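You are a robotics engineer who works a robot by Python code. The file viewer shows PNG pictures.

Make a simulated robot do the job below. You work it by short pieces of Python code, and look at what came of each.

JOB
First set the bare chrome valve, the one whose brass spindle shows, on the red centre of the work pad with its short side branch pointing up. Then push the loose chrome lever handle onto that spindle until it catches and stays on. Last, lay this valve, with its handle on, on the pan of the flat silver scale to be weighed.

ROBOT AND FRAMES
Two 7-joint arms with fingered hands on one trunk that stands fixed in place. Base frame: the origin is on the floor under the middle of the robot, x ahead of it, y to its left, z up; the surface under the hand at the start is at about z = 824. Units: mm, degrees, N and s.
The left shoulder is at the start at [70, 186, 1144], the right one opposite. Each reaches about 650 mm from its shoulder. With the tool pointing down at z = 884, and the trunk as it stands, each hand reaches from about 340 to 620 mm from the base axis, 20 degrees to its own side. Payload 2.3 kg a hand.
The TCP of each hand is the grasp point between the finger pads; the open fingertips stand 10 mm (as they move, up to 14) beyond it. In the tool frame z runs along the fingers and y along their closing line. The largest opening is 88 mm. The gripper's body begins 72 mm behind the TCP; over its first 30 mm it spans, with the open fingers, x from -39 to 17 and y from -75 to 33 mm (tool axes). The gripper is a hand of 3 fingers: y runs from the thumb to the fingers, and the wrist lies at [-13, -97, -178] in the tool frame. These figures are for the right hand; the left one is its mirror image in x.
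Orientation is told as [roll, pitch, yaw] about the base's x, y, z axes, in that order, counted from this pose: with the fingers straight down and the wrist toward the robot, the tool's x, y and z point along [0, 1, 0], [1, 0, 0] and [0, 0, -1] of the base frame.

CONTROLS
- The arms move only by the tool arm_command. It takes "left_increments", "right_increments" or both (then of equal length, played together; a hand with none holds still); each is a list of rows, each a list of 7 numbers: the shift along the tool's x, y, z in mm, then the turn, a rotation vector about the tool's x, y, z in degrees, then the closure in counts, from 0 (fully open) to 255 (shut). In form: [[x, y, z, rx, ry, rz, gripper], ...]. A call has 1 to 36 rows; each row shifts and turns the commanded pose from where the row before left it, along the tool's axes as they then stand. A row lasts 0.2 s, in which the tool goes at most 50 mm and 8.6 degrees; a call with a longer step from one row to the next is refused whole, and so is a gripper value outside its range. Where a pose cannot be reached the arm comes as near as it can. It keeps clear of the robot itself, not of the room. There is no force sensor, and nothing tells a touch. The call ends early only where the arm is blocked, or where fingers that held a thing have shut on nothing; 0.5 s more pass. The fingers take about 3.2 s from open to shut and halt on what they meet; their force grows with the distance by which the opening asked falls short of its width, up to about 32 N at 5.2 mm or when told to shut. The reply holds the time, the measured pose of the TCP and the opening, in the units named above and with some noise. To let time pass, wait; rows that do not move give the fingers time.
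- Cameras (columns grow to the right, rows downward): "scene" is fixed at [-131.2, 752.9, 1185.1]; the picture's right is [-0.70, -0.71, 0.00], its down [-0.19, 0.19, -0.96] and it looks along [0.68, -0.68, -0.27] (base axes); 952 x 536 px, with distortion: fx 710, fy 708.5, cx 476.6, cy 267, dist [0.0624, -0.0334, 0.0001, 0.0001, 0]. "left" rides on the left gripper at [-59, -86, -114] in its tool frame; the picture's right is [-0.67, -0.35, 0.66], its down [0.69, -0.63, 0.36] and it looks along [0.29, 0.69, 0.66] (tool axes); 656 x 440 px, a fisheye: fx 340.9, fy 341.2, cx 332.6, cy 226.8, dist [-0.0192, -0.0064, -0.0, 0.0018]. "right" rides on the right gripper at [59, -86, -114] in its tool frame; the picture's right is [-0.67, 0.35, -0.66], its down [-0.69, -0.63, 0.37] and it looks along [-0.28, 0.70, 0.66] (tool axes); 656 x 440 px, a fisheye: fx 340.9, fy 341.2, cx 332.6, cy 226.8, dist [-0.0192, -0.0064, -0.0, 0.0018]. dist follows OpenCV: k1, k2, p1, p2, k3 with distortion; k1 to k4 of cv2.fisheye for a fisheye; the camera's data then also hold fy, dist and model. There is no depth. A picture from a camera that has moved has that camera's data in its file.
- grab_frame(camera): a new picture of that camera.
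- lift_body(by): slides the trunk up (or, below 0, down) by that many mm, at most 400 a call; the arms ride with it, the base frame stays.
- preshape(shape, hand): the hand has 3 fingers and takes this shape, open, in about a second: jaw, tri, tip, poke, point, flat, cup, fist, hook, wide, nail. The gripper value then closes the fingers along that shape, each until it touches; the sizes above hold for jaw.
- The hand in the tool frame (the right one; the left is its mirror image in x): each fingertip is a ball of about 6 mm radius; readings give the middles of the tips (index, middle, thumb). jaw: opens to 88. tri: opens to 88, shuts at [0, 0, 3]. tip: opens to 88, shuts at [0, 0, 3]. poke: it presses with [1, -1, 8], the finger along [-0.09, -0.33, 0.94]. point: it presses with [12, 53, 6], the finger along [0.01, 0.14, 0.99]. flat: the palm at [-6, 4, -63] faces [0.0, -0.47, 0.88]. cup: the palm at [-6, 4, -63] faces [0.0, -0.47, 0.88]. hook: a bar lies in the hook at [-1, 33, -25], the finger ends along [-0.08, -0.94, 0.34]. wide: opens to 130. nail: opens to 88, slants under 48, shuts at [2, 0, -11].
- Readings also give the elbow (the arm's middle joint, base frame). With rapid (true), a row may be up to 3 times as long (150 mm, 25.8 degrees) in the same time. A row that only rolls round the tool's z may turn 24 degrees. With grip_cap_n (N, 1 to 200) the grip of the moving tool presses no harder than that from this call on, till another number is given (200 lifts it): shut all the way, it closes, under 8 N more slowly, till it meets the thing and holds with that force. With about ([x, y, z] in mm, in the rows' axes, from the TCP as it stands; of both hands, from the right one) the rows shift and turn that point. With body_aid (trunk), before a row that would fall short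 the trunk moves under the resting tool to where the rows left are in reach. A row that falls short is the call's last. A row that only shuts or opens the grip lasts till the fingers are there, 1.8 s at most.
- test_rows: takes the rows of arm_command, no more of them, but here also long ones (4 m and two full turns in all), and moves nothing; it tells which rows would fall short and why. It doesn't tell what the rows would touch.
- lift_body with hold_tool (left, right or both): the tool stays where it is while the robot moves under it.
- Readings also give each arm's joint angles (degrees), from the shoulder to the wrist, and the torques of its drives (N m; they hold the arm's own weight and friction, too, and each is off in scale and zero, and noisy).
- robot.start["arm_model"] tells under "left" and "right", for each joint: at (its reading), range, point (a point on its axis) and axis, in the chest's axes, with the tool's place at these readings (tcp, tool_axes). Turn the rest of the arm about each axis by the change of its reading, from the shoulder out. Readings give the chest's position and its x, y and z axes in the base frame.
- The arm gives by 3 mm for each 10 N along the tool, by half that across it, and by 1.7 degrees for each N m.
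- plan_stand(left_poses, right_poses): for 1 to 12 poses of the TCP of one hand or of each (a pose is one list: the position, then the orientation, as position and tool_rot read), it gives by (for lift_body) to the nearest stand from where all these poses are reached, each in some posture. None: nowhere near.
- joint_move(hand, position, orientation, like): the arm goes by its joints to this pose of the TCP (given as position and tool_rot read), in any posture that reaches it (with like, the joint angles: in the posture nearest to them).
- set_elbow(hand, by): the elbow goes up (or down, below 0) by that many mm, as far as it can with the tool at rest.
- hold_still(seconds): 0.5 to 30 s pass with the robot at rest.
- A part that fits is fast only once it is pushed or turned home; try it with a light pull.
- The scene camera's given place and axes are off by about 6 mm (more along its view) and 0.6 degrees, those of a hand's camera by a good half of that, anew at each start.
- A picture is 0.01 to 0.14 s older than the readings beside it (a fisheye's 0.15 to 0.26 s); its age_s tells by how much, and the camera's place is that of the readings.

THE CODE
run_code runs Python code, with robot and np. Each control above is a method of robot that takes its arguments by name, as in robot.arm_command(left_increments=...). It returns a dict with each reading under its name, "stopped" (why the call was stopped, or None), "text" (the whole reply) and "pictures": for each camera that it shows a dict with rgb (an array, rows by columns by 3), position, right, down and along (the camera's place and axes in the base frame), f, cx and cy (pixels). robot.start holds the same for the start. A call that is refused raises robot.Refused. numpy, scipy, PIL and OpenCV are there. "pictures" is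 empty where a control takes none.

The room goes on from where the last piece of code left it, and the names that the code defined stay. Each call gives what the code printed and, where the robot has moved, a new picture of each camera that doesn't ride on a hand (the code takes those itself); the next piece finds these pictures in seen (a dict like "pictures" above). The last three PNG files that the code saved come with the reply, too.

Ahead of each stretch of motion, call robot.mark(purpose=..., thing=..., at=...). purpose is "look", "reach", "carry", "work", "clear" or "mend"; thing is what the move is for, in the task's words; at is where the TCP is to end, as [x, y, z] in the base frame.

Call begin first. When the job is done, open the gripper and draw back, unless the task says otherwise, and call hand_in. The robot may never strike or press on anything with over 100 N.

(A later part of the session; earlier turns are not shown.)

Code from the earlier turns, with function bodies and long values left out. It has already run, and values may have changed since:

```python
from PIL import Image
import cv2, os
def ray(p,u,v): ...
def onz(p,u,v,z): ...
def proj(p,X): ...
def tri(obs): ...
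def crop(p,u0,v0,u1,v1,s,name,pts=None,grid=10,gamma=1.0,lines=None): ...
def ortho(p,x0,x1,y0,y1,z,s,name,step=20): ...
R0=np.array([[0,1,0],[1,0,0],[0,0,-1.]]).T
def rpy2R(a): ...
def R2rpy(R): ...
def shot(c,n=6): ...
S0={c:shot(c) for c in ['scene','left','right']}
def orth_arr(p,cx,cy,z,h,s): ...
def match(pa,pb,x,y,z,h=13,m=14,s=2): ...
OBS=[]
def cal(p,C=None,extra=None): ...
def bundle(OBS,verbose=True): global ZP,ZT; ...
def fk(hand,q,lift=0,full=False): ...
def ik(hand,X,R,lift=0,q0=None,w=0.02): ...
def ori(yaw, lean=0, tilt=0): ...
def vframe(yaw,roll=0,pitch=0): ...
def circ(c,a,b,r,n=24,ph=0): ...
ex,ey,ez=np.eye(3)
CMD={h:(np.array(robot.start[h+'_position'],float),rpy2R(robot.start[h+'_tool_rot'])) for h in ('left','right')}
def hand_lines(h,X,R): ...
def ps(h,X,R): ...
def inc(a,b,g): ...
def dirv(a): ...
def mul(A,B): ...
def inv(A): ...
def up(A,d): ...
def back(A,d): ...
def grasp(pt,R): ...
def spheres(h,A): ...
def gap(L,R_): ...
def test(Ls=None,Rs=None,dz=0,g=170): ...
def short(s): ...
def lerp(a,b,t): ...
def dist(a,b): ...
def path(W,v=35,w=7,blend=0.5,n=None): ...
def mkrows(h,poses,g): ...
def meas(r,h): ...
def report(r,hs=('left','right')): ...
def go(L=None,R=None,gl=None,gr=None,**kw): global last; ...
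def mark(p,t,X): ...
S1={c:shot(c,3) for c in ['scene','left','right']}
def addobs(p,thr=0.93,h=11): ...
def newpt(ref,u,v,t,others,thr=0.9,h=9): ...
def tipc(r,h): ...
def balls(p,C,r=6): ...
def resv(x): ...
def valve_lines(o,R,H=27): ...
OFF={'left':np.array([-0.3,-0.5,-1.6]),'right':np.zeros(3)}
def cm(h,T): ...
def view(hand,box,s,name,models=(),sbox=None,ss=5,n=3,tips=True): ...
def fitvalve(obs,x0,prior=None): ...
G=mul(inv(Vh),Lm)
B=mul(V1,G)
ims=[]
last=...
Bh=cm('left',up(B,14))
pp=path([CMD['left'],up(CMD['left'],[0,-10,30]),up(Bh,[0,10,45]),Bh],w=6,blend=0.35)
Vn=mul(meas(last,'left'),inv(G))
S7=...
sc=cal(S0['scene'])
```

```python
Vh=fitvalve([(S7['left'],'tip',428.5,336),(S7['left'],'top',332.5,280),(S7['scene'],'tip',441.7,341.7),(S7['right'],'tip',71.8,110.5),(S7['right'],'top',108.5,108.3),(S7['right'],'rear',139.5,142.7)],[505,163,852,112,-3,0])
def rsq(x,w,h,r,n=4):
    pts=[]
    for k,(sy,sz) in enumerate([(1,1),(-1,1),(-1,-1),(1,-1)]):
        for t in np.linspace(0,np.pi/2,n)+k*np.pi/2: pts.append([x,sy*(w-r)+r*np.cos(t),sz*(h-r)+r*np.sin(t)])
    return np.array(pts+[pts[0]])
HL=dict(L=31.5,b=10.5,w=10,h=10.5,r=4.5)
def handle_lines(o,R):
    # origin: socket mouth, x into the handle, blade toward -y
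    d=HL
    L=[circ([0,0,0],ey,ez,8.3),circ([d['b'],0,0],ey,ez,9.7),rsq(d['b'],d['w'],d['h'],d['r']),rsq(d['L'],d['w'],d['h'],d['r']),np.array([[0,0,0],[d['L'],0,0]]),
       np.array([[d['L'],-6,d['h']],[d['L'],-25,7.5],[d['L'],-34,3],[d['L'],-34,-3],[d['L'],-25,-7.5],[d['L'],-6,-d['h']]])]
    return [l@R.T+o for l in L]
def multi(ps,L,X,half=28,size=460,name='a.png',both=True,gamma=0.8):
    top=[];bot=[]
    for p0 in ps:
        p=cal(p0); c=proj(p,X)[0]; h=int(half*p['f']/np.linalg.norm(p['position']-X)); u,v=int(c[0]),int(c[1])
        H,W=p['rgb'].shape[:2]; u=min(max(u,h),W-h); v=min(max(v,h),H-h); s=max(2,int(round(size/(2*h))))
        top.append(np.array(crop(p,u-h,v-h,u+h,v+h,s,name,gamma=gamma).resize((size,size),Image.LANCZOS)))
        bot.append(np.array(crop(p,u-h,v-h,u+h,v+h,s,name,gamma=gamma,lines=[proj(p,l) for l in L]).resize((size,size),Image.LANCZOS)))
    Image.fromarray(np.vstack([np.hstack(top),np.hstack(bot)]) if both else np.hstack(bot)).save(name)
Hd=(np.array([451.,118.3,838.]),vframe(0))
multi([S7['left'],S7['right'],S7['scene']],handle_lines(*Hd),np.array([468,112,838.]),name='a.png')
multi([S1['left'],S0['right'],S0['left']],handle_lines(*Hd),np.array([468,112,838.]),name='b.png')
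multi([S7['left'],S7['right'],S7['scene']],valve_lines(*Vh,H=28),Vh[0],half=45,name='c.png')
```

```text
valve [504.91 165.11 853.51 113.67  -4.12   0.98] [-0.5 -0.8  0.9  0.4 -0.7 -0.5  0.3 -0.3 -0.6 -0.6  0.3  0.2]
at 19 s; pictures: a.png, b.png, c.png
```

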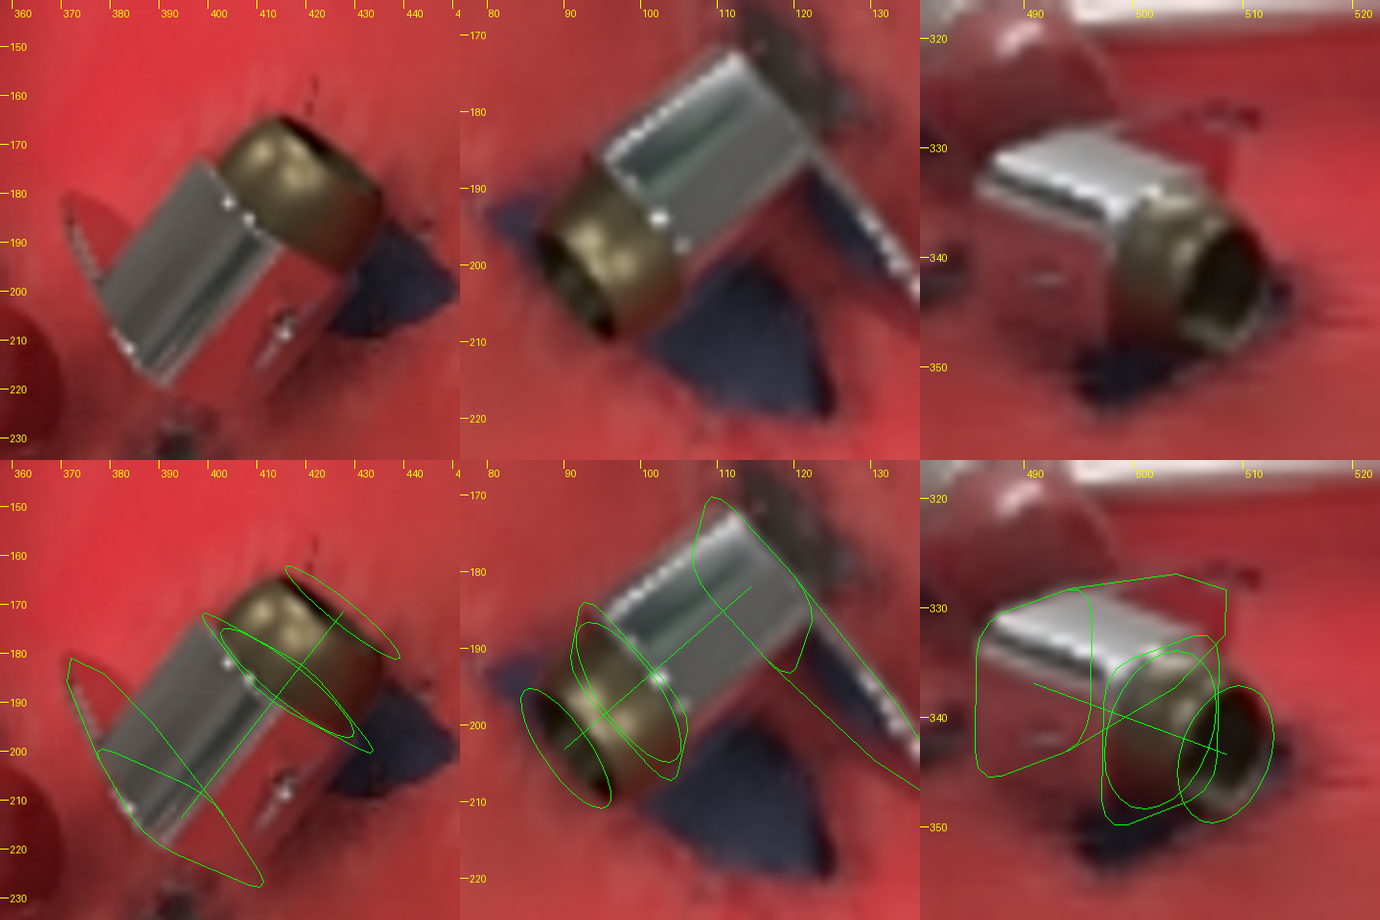

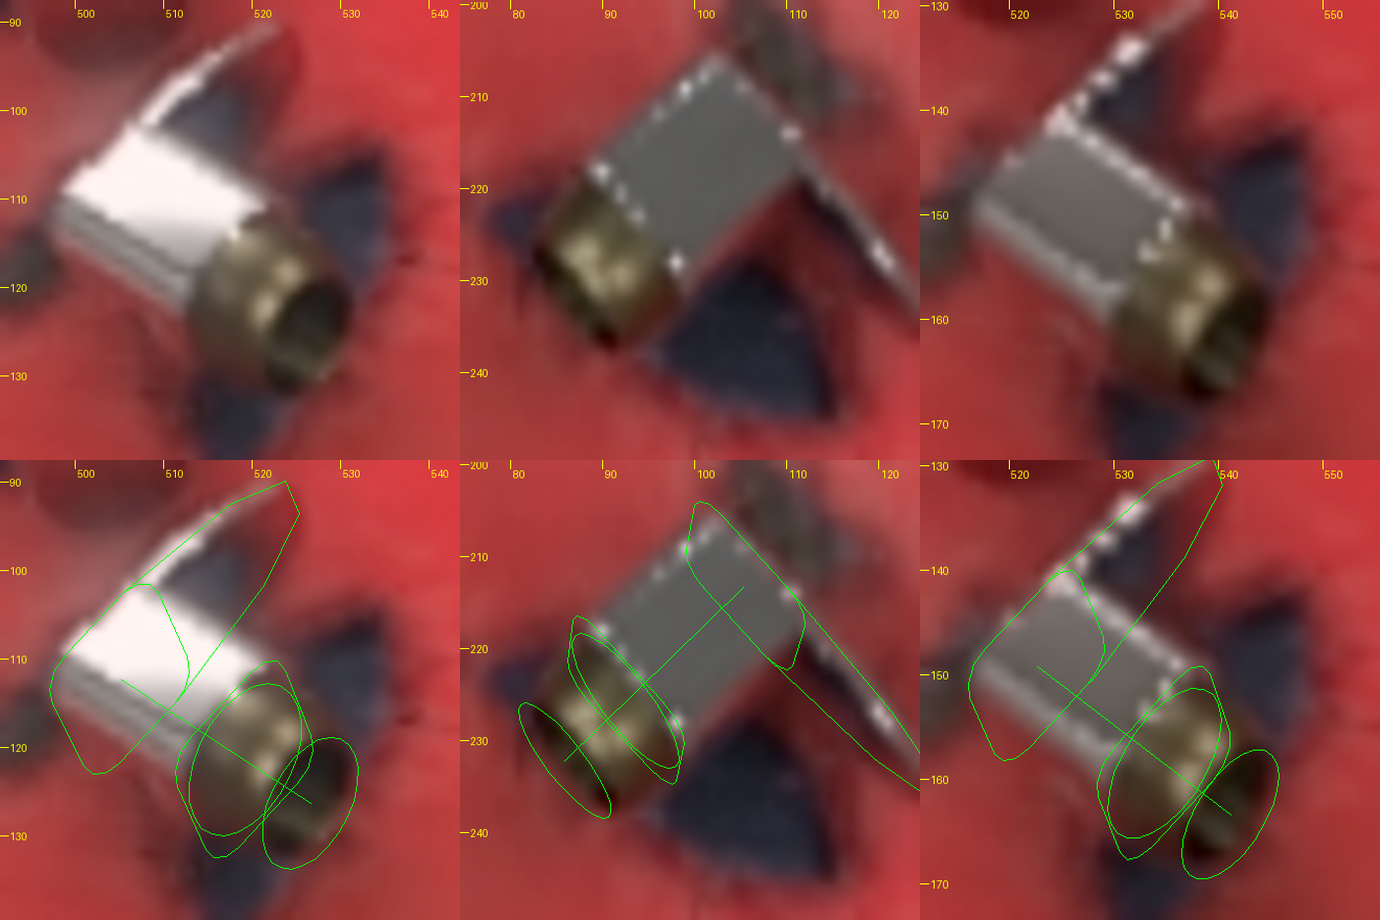

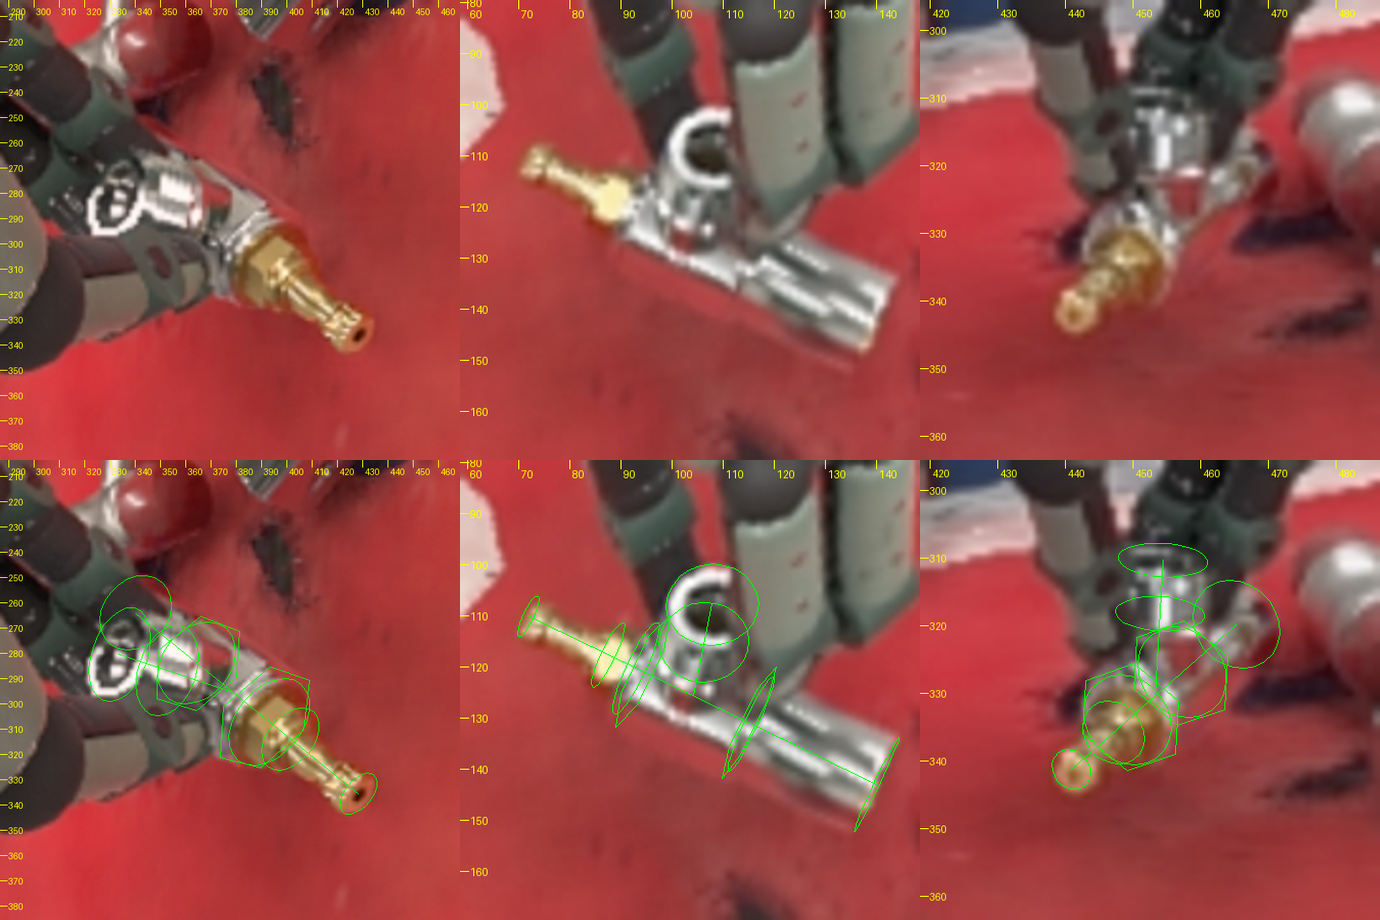

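```python
G=mul(inv(Vh),meas(last,'left'))
T=up(CMD['left'],[4.5,0.5,-15.7])
mark('carry','bare chrome valve',T[0])
go(L=path([CMD['left'],T],v=5)+[T]*3)
Vn=mul(meas(last,'left'),inv(G)); print(Vn[0])
def shots(n=3): return {c:shot(c,n) for c in ('left','right','scene')}
S8=shots()
multi(S8.values(),valve_lines(*Vn,H=28),Vn[0],half=45,name='c.png')
```

```text
t 21.4 stopped None chest [5.4, 2.1, 1073.6]
left [510.1 162.9 858.4] [12.1, -7.0, -87.9] err [-3.  -2.8  2.4] [-0.1  0.  -0.1] w 6.9 
  tips [[-4.7, 10.1, 3.1], [9.6, 4.1, 2.8], [0.9, -13.4, 1.8]] 
  q [93.6, 34.3, 63.5, 49.3, -23.9, -59.0, -99.8] tq [5.29, -0.49, 1.41, -0.37, 0.08, -0.12, 0.01]
[507.80473526 165.34823221 838.71623616]
at 21 s; pictures: scene, c.png
```

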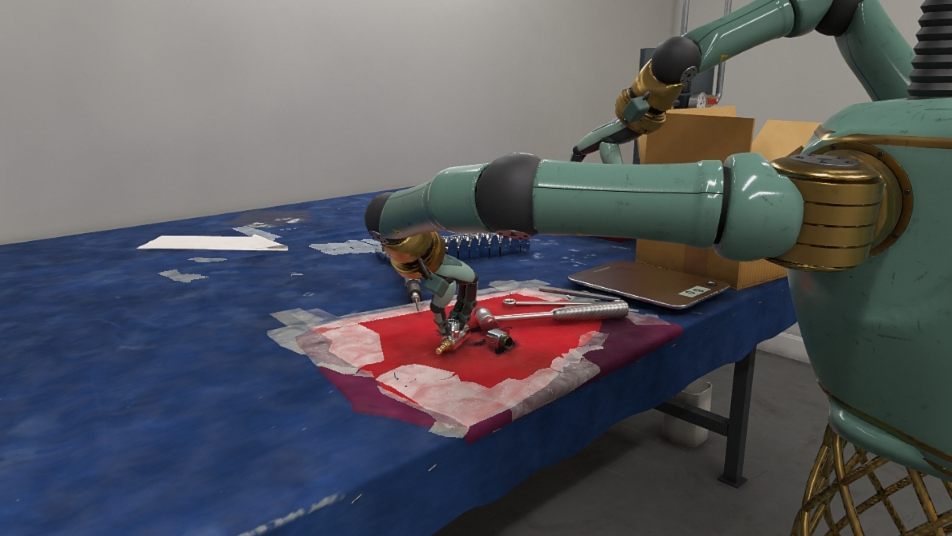

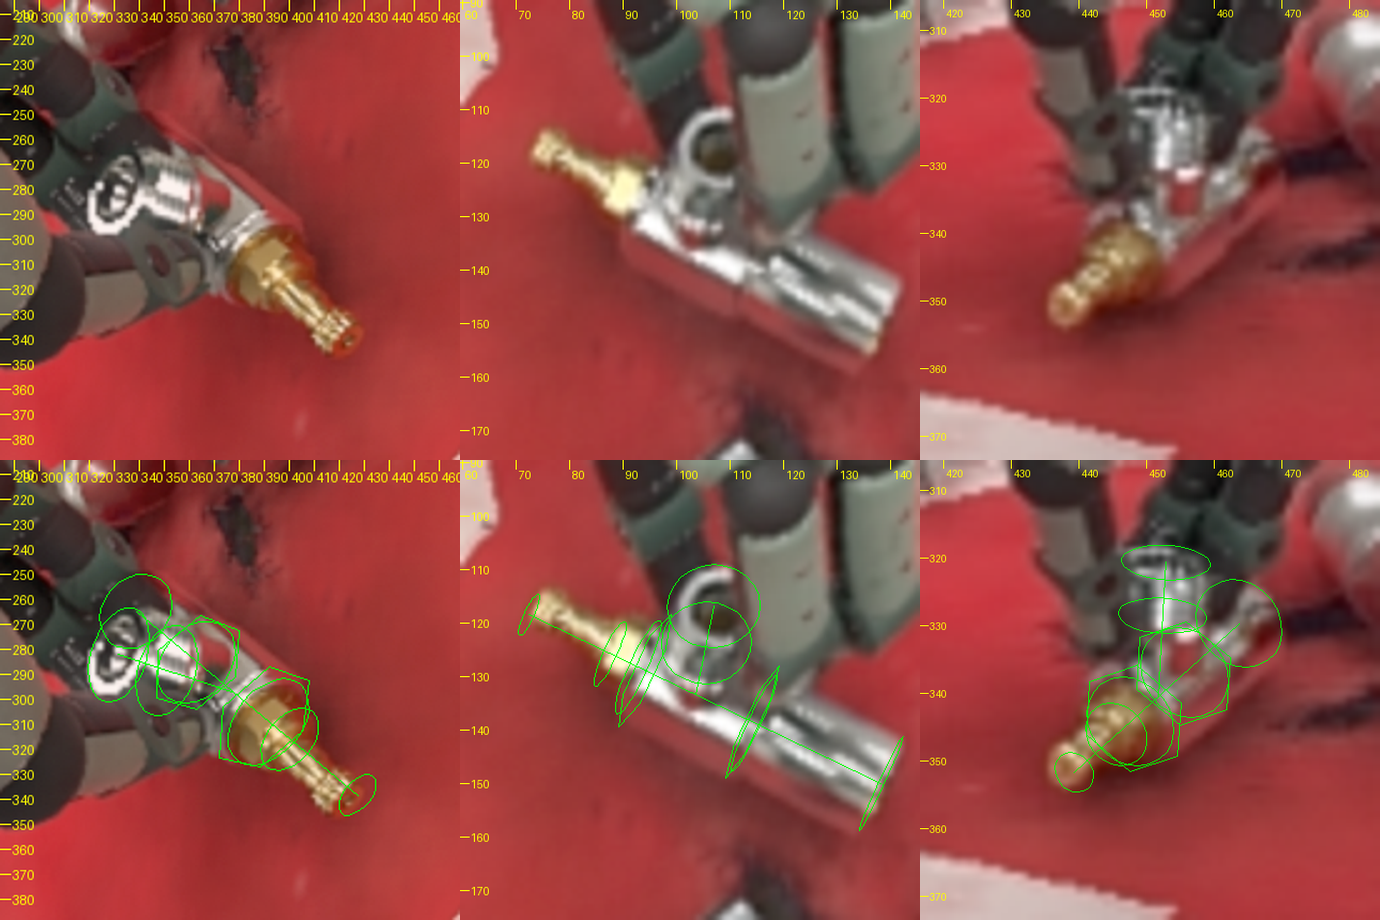

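```python
T=CMD['left']
mark('clear','bare chrome valve',T[0])
gs=[255,255,255,216,206,196,186,176,166,156,156]
go(L=[T]*len(gs),gl=gs)
S9=shots()
multi(S9.values(),valve_lines(*Vn,H=28),Vn[0],half=45,name='c.png')
```

```text
t 24.1 stopped None chest [5.3, 0.8, 1073.5]
left [510.4 161.6 856.3] [12.1, -7.0, -87.9] err [-2.7 -4.1  0.3] [-0.1  0.  -0.1] w 35.0 
  tips [[-4.6, 23.1, 3.2], [9.2, 23.3, 3.2], [0.0, -24.3, 2.4]] 
  q [93.5, 34.3, 63.5, 49.6, -23.9, -58.8, -99.9] tq [6.39, -0.39, 2.1, -0.43, 0.49, 0.03, 0.02]
at 24 s; pictures: scene, c.png
```

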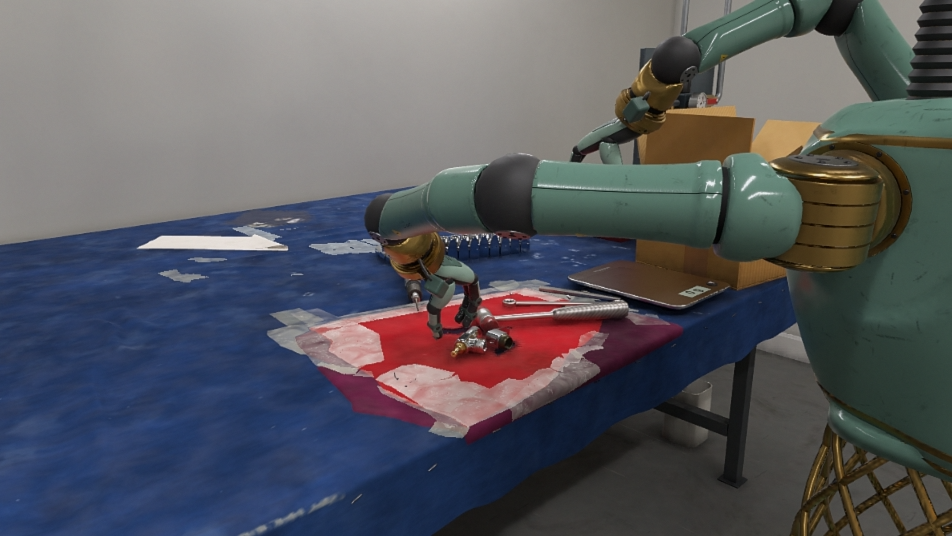

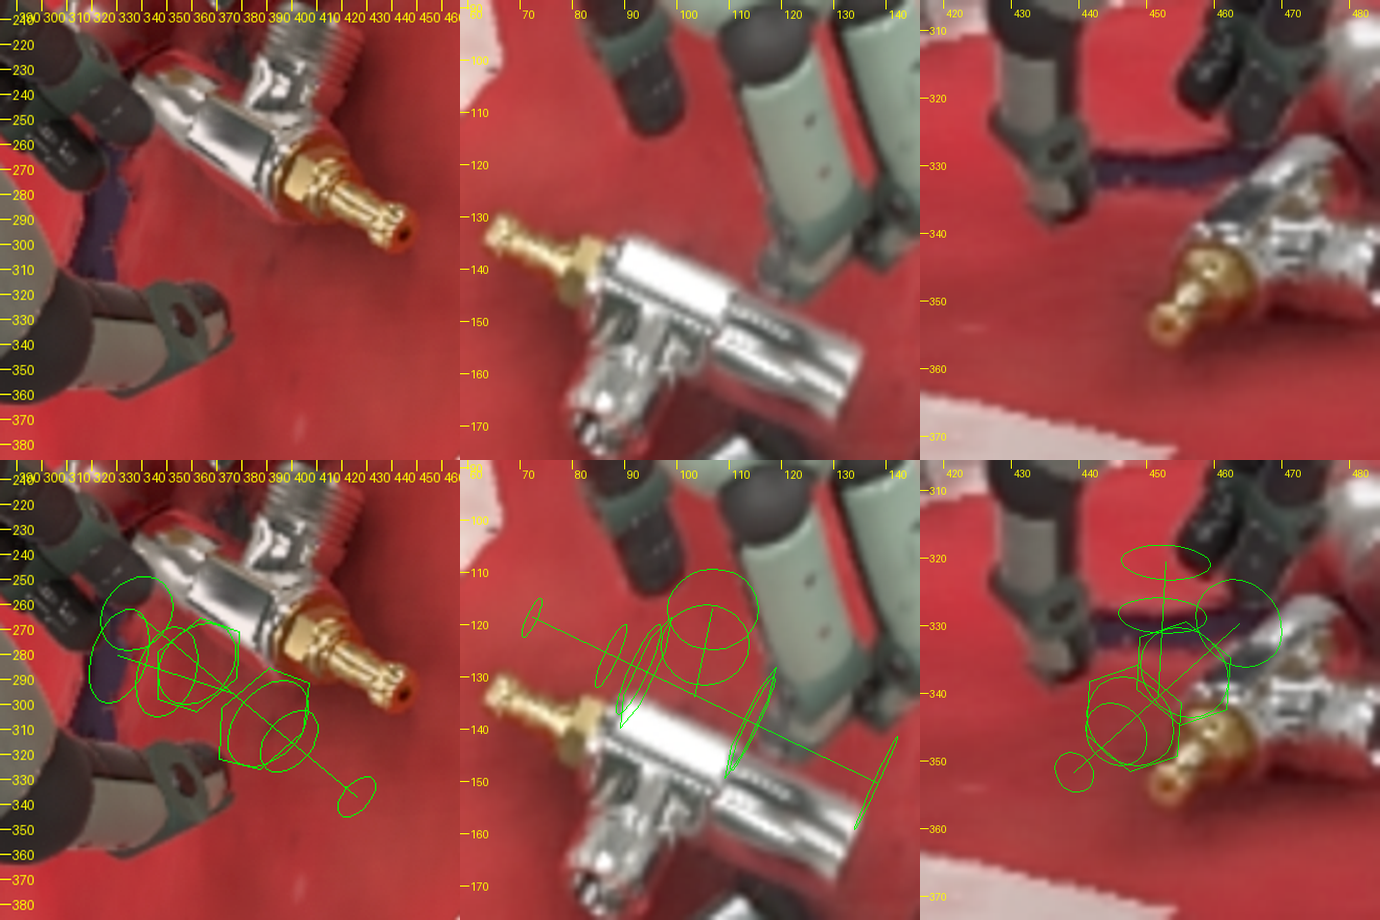

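```python
S9=shots()
Vr=fitvalve([(S9['left'],'tip',439,295.5),(S9['scene'],'tip',453,353.5),(S9['right'],'tip',63.5,132.5),(S9['right'],'rear',131,162),(S9['right'],'top',85,171)],[492,159,836.7,114,-90,0],[20,20,.3,20,.3,.3])
multi(S9.values(),valve_lines(*Vr,H=28),Vr[0],half=48,name='c.png')
Vf=(Vr[0],vframe(R2rpy(Vr[1]@R0)[2]))
print(((tipc(last,'left')-Vf[0])@Vf[1]).round(1))
ims=[]
for c in S9:
    p=cal(S9[c]); C=tipc(last,'left'); u,v=proj(p,C.mean(0))[0].astype(int); h={'left':66,'right':40,'scene':33}[c]
    ims.append(np.array(crop(p,u-h,v-h,u+h,v+h,6,'a.png',lines=balls(p,C),gamma=.7).resize((500,500))))
Image.fromarray(np.hstack(ims)).save('a.png')
```

```text
valve [494.13 156.71 837.27 115.67 -89.99  -0.32] [ 3.4  1.5 -0.1 -0.1  2.3  0.6  2.9  1.9  1.3  0.7]
[[-22.6  -3.9  17.8]
 [-27.8 -16.3  20.7]
 [ 19.  -26.8  13.7]]
at 24 s; pictures: c.png, a.png
```

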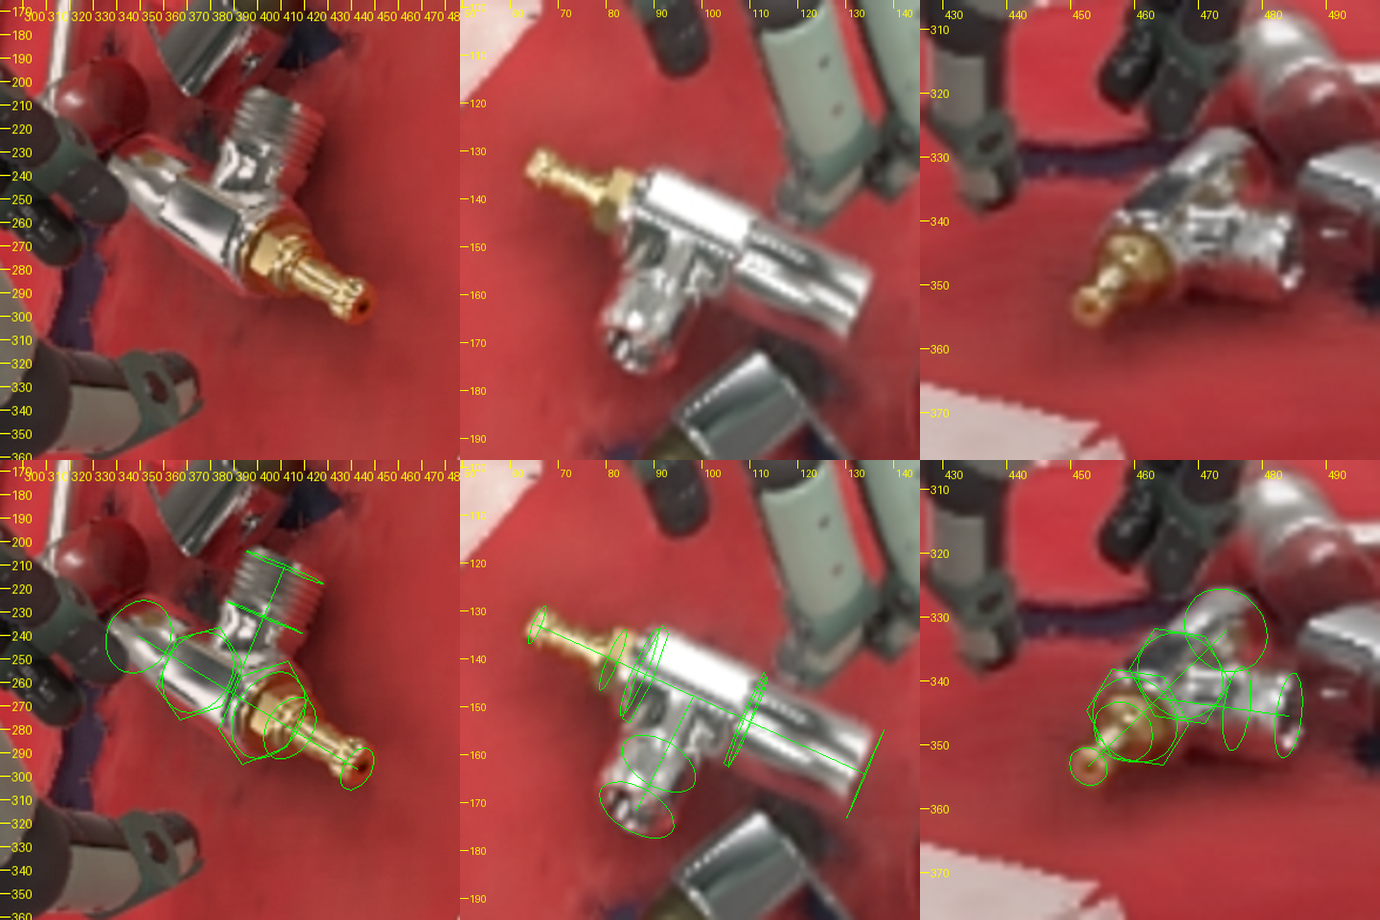

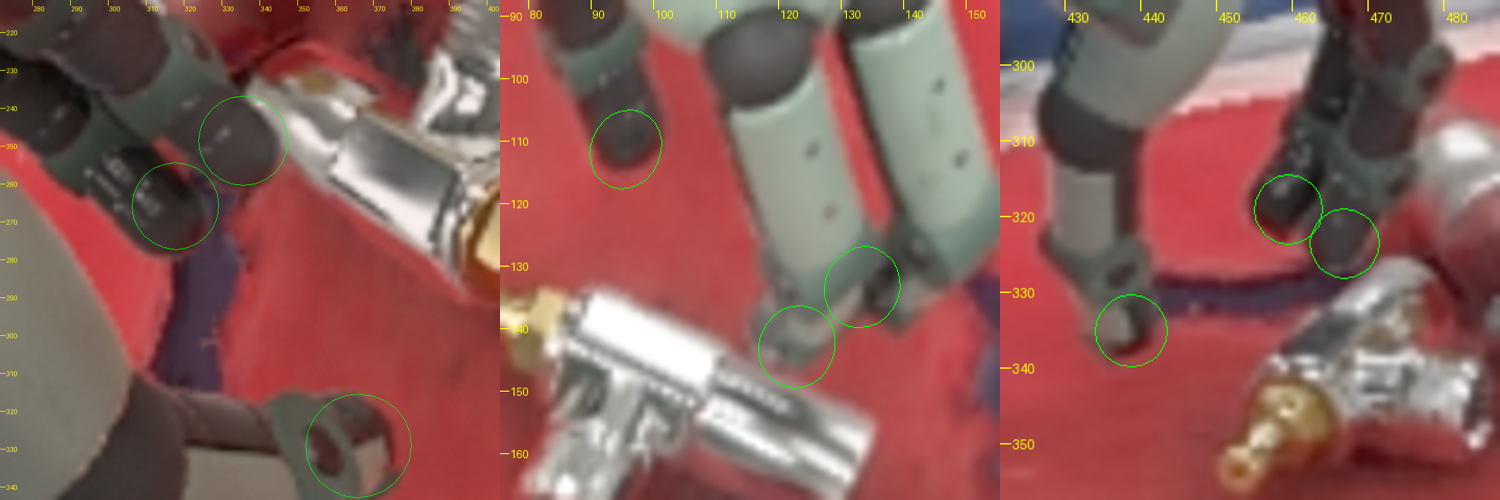

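```python
s_,n_=Vf[1][:,0],Vf[1][:,1]
T0=CMD['left']; T1=up(T0,5.5*n_+1.0*s_+[0,0,-0.5]); T2=up(T0,5.8*n_+1.0*s_+[0,0,-6])
mark('mend','bare chrome valve',T2[0])
go(L=path([T0,T1,T2],v=3))
print(((tipc(last,'left')-Vf[0])@Vf[1]).round(1))
S10=shots()
multi(S10.values(),valve_lines(*Vr,H=28),Vr[0],half=48,name='c.png')
```

```text
t 25.5 stopped None chest [5.4, 1.3, 1073.5]
left [505.4 161.7 853.6] [12.2, -7.1, -87.7] err [-2.  -2.4  3.6] [-0.2 -0.1  0.1] w 35.2 
  tips [[-4.6, 23.1, 3.2], [9.2, 23.3, 3.2], [0.0, -24.3, 2.4]] 
  q [93.5, 35.9, 63.1, 52.9, -24.1, -56.7, -99.8] tq [4.2, -0.62, 1.09, -0.32, -0.38, 0.12, -0.02]
[[-20.4   0.5  15.1]
 [-25.6 -12.   18. ]
 [ 21.3 -22.2  11. ]]
at 26 s; pictures: scene, c.png
```

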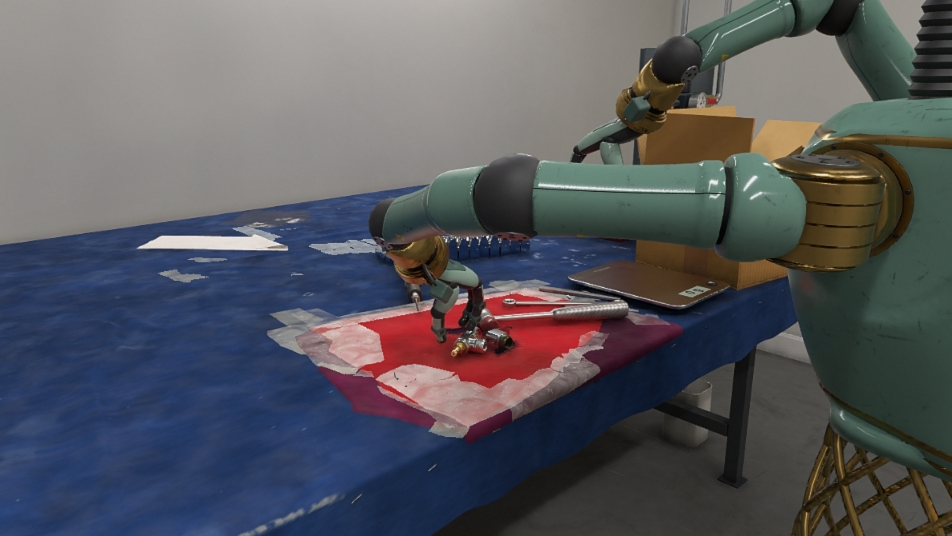

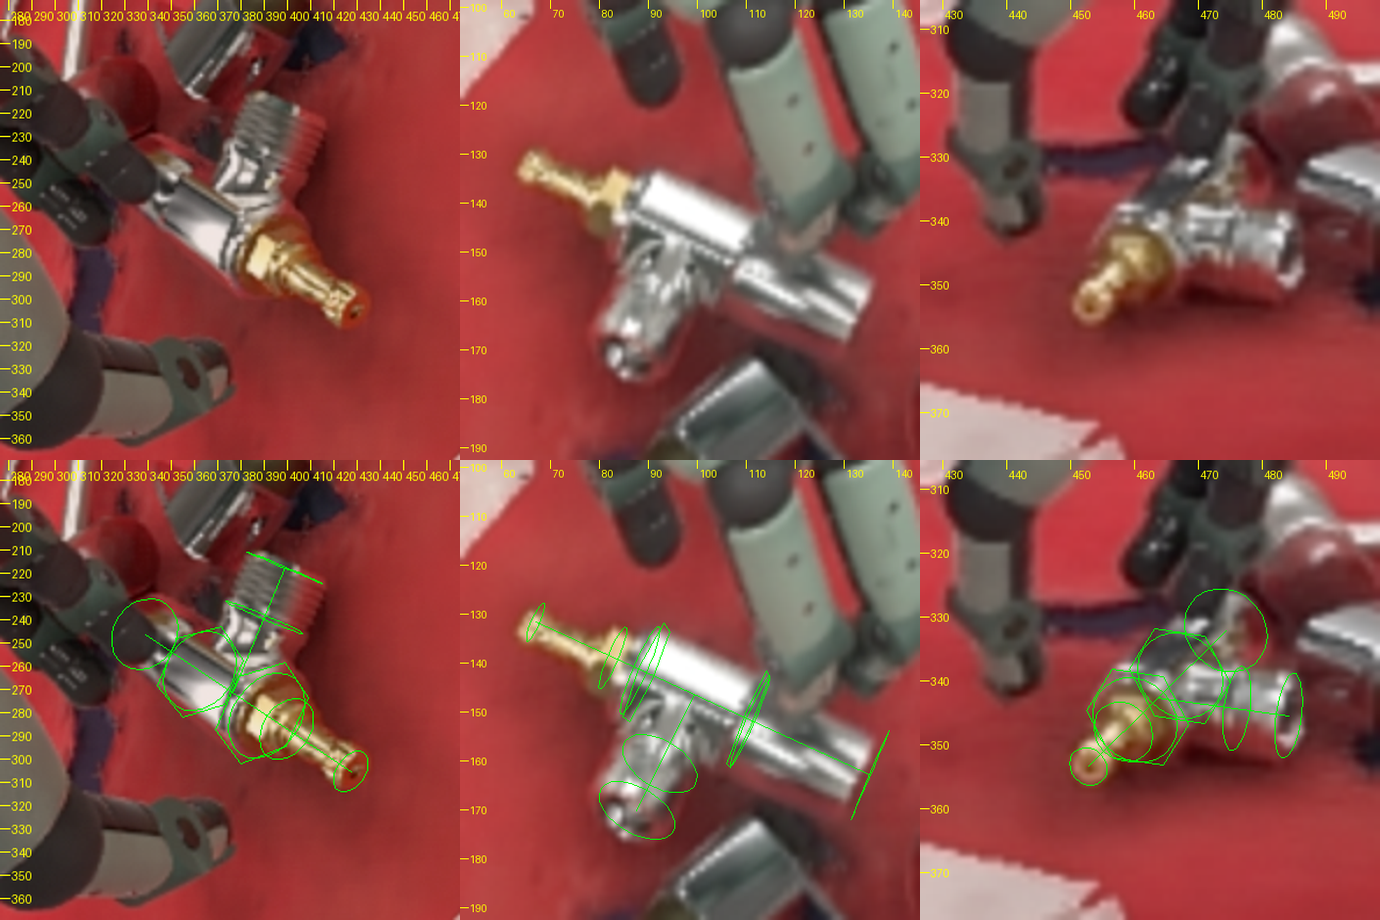

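```python
def rollpt(th):
    a=np.radians(th-30); ps_=np.radians(-2+0.61*th)
    return np.array([11*np.sin(a)+15.3*np.sin(ps_),9.53+0.75*(11*np.cos(a)-9.53)+15.3*np.cos(ps_)])
T2=CMD['left']
def rollT(th,lift=0):
    d=rollpt(th)-rollpt(0); return up(T2,-d[0]*n_+[0,0,d[1]+lift])
mark('mend','bare chrome valve',rollT(60)[0])
go(L=[rollT(t) for t in (4,11,19,27,35,42,47)])
print(((tipc(last,'left')-Vf[0])@Vf[1]).round(1))
S11=shots()
def rolled(th):
    a=np.radians(th-30); return (Vr[0]-n_*(5.5+11*np.sin(a))+[0,0,11*np.cos(a)-9.53],vframe(115.7,-90+th))
multi(S11.values(),valve_lines(*rolled(47),H=28),Vr[0],half=48,name='c.png')
```

```text
t 27.4 stopped None chest [5.6, 2.3, 1074.0]
left [519.8 169.6 850.7] [12.1, -7.1, -87.7] err [-2.1 -1.5  1.6] [-0.2  0.   0.1] w 34.4 
  tips [[-6.5, 21.6, 3.5], [9.2, 23.3, 3.2], [0.0, -24.3, 2.4]] 
  q [90.2, 30.5, 64.7, 39.1, -22.2, -63.7, -103.5] tq [6.76, 0.51, 1.47, -0.31, 0.34, -0.04, 0.05]
[[-17.5 -14.8  11.4]
 [-24.7 -28.4  15.1]
 [ 22.2 -38.6   8.1]]
at 28 s; pictures: scene, c.png
```

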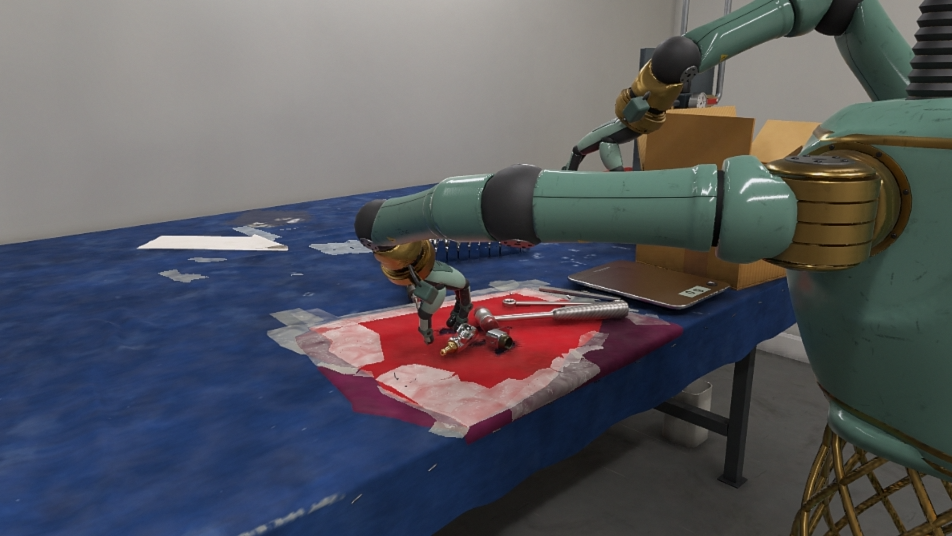

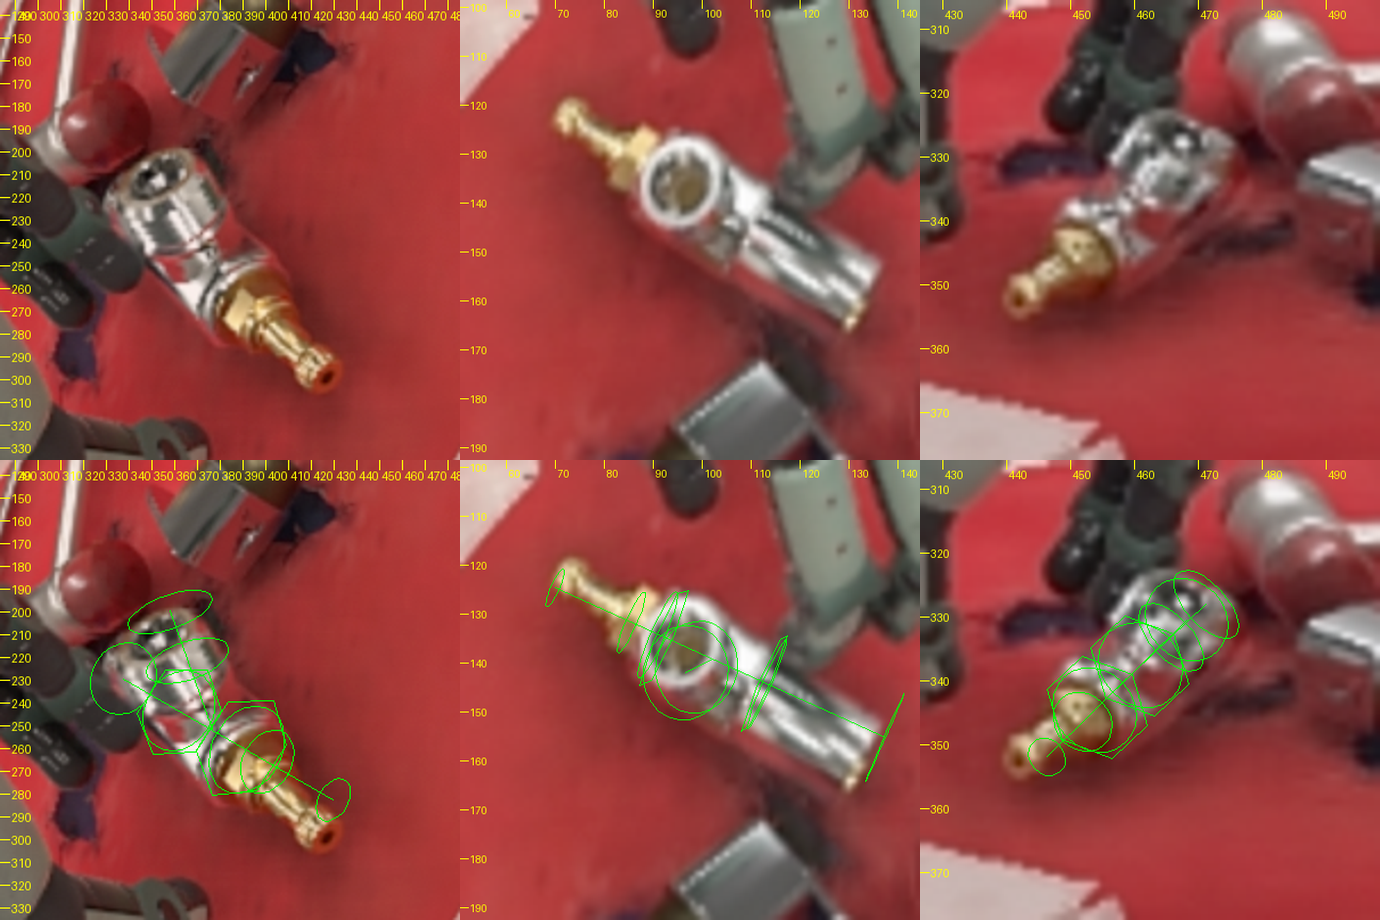

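```python
def multi(ps,L,X,half=28,size=460,name='a.png',both=True,gamma=0.8):
    global MAP
    top=[];bot=[];MAP=[]
    for p0 in ps:
        p=cal(p0); c=proj(p,X)[0]; h=int(half*p['f']/np.linalg.norm(p['position']-X)); u,v=int(c[0]),int(c[1])
        H,W=p['rgb'].shape[:2]; u=min(max(u,h),W-h); v=min(max(v,h),H-h); s=max(2,int(round(size/(2*h))))
        top.append(np.array(crop(p,u-h,v-h,u+h,v+h,s,name,gamma=gamma,grid=0).resize((size,size),Image.LANCZOS)))
        bot.append(np.array(crop(p,u-h,v-h,u+h,v+h,s,name,gamma=gamma,grid=0,lines=[proj(p,l) for l in L]).resize((size,size),Image.LANCZOS)))
        MAP.append((p0,u-h,v-h,2*h/size,size))
    Image.fromarray(np.vstack([np.hstack(top),np.hstack(bot)]) if both else np.hstack(bot)).save(name)
def px(k,x,y):
    size=MAP[0][4]; p,u0,v0,s,_=MAP[int(x//size)]; return (p,k,u0+(x%size)*s-.5,v0+(y%size)*s-.5)
multi(S11.values(),[],Vr[0],half=48,name='c.png')
print(addobs(S11['left'],h=9),addobs(S11['right'])); bundle(OBS)
Vr2=fitvalve([px('tip',325,375),px('top',162,173),px('tip',562,111),px('top',682,182),px('rear',862,297),px('tip',1018,298)],[502,161,836.7,106,-30,0])
multi(S11.values(),valve_lines(*Vr2,H=28),Vr2[0],half=48,name='c.png')
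Vf=(Vr2[0],vframe(R2rpy(Vr2[1]@R0)[2])); print(((tipc(last,'left')-Vf[0])@Vf[1]).round(1))
```

```text
10 15
scene [-0.85 -0.75  7.38 -0.15 -0.05 -0.22] [1.55 1.29 1.57 0.11 0.14 0.12]
left [ 0.69 -0.73 -2.67  0.    0.02 -0.18] [0.9  0.38 0.53 0.1  0.08 0.1 ]
right [ 0.27 -1.45  2.5   0.01  0.17 -0.04] [0.92 0.81 0.98 0.1  0.11 0.11]
zt,zp 822.9958481247769 827.3385742848842 [1.03189078 1.01427698]
left 33 rms 0.17 [-0.06 -0.25  0.1  -0.03 -0.05  0.  ]
right 25 rms 0.15 [-0.17 -0.07  0.01 -0.    0.02 -0.02]
scene 32 rms 0.26 [-0.01 -0.01  0.03 -0.01 -0.   -0.02]
left 27 rms 0.18 [ 0.37  0.4  -0.15 -0.09  0.08  0.02]
right 18 rms 0.21 [ 0.54  0.2  -0.39 -0.03  0.05  0.13]
right 14 rms 0.12 [ 0.16  0.3  -0.1   0.01  0.02 -0.13]
right 15 rms 0.54 [-0.5  -0.57  0.6   0.02 -0.04  0.  ]
left 8 rms 0.11 [ 0.17 -0.02  0.17  0.08  0.05  0.08]
left 10 rms 0.19 [ 0.15  0.   -0.09  0.12 -0.02 -0.08]
left 6 rms 0.1 [-0.79 -0.13 -0.08 -0.07 -0.05 -0.06]
valve [501.48 162.56 837.8  108.11 -33.43  -0.54] [ 0.2 -0.  -0.3  0.2 -0.1 -0.3 -0.7  0.5  0.5  0.3  0.  -0.1]
[[-18.7  -8.2  10.8]
 [-24.  -22.6  14.6]
 [ 23.8 -26.6   7.6]]
at 28 s; pictures: c.png
```

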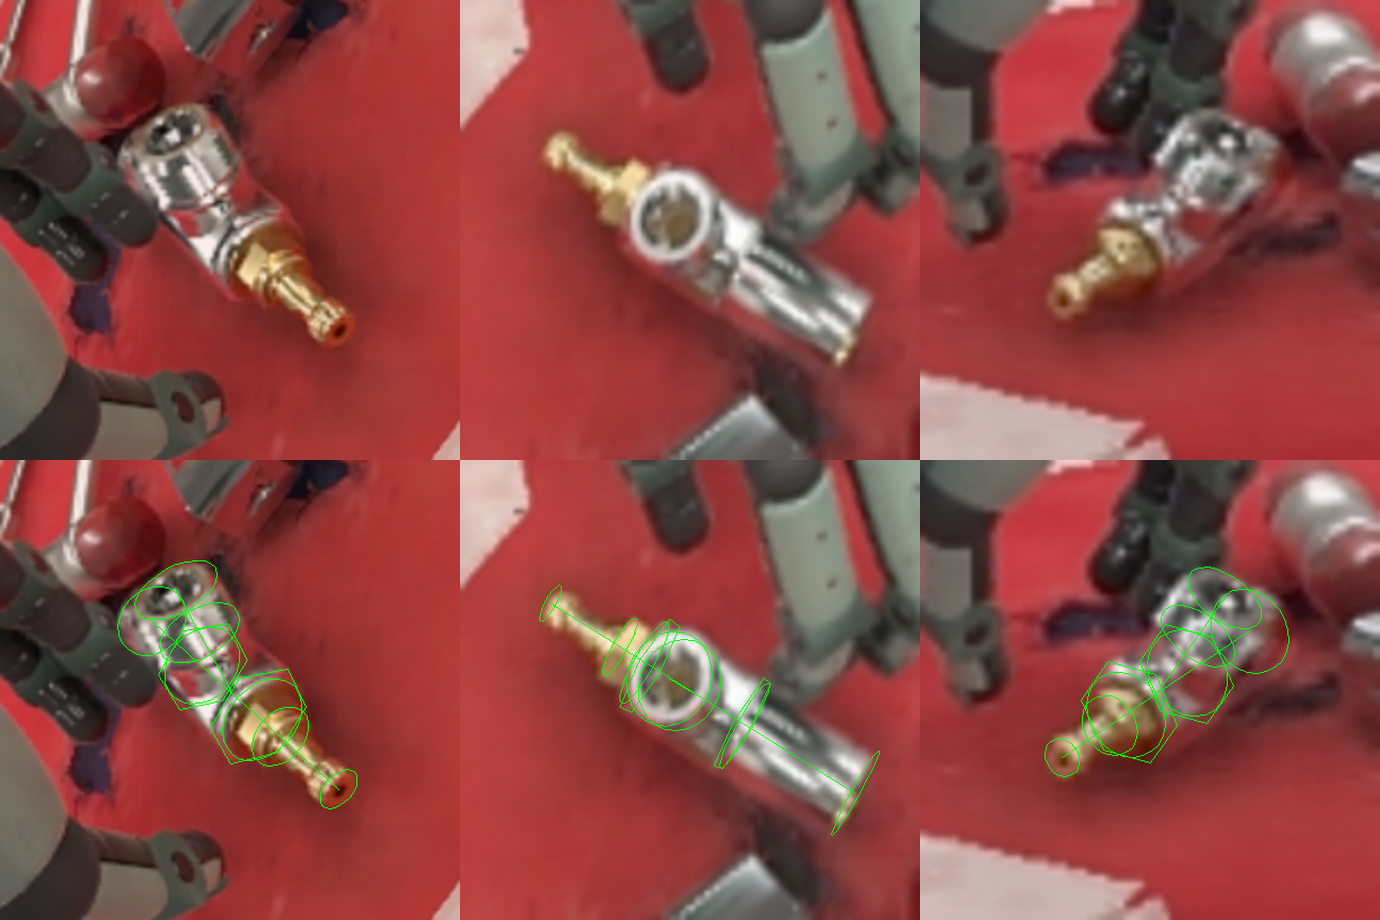

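```python
def prune(th=1.0):
    for t,X,ob in OBS:
        for o in ob[1:]:
            if np.linalg.norm(proj(cal(o[0]),X)[0]-o[1:])>th and len(ob)>2:
                ob[:]=[q for q in ob if q is not o]
prune()
OFF['left']=np.array([-2.1,-2.2,1.2])
Hd=(np.array([452.4,118.0,838.4]),vframe(0))
Hg=grasp([463,118,838.4],ori(-90,-3,0))
Hp=cm('left',up(Hg,26))
mark('reach','loose chrome lever handle',Hg[0])
c=CMD['left']; c1=up(c,[1.5,0.5,3])
go(L=[lerp(c,c1,.4),c1]+path([c1,up(c,[3,0,42]),up(Hp,22),Hp],v=16,blend=0.4))
print(Hg[0])
S12=shots()
print(addobs(S12['left'],h=9),addobs(S12['right'])); bundle(OBS,False); prune(); bundle(OBS)
multi(S12.values(),handle_lines(*Hd),np.array([468,115,845.]),half=40,name='a.png')
multi(S12.values(),valve_lines(*Vr2,H=28),Vr2[0],half=48,name='c.png')
```

```text
t 30.9 stopped None chest [6.1, 0.1, 1074.4]
left [462.7 120.2 866.2] [3.3, -0.1, -90.1] err [-2.2  0.   0. ] [-0.1 -0.3 -0.1] w 35.7 
  tips [[-5.2, 22.9, 2.7], [9.2, 23.3, 3.2], [0.0, -24.3, 2.4]] 
  q [102.8, 32.6, 57.3, 67.6, -31.2, -55.3, -80.5] tq [5.88, -0.7, 2.49, -0.54, 0.47, 0.03, 0.0]
[462.84299213 118.         841.3958886 ]
8 13
scene [-1.31 -1.21  7.22 -0.16 -0.03 -0.19] [1.49 1.25 1.54 0.11 0.13 0.12]
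left [ 0.21 -0.85 -2.72  0.04  0.02 -0.14] [0.82 0.36 0.51 0.09 0.08 0.09]
right [ 0.33 -1.81  2.37 -0.    0.17 -0.02] [0.89 0.74 0.88 0.1  0.1  0.1 ]
zt,zp 823.3718211819294 827.693673869278 [0.93409823 0.91274096]
left 33 rms 0.17 [-0.02 -0.23  0.15 -0.05 -0.04 -0.01]
right 25 rms 0.14 [-0.14 -0.03 -0.02 -0.01  0.02 -0.02]
scene 31 rms 0.22 [-0.02 -0.02  0.03 -0.01 -0.   -0.01]
left 27 rms 0.18 [ 0.41  0.43 -0.1  -0.11  0.09  0.01]
right 18 rms 0.18 [ 0.58  0.24 -0.44 -0.04  0.05  0.12]
right 14 rms 0.12 [ 0.21  0.37 -0.16  0.01  0.02 -0.13]
right 14 rms 0.14 [-0.42 -0.5   0.46  0.02 -0.03  0.01]
right 13 rms 0.13 [-0.15 -0.18  0.2   0.03 -0.03  0.01]
left 8 rms 0.09 [0.31 0.12 0.07 0.04 0.07 0.09]
left 10 rms 0.19 [ 0.29  0.13 -0.21  0.08 -0.01 -0.08]
left 8 rms 0.13 [-0.38 -0.35  0.11  0.11 -0.05  0.03]
left 6 rms 0.1 [-0.77 -0.12 -0.07 -0.07 -0.05 -0.07]
at 31 s; pictures: scene, a.png, c.png
```

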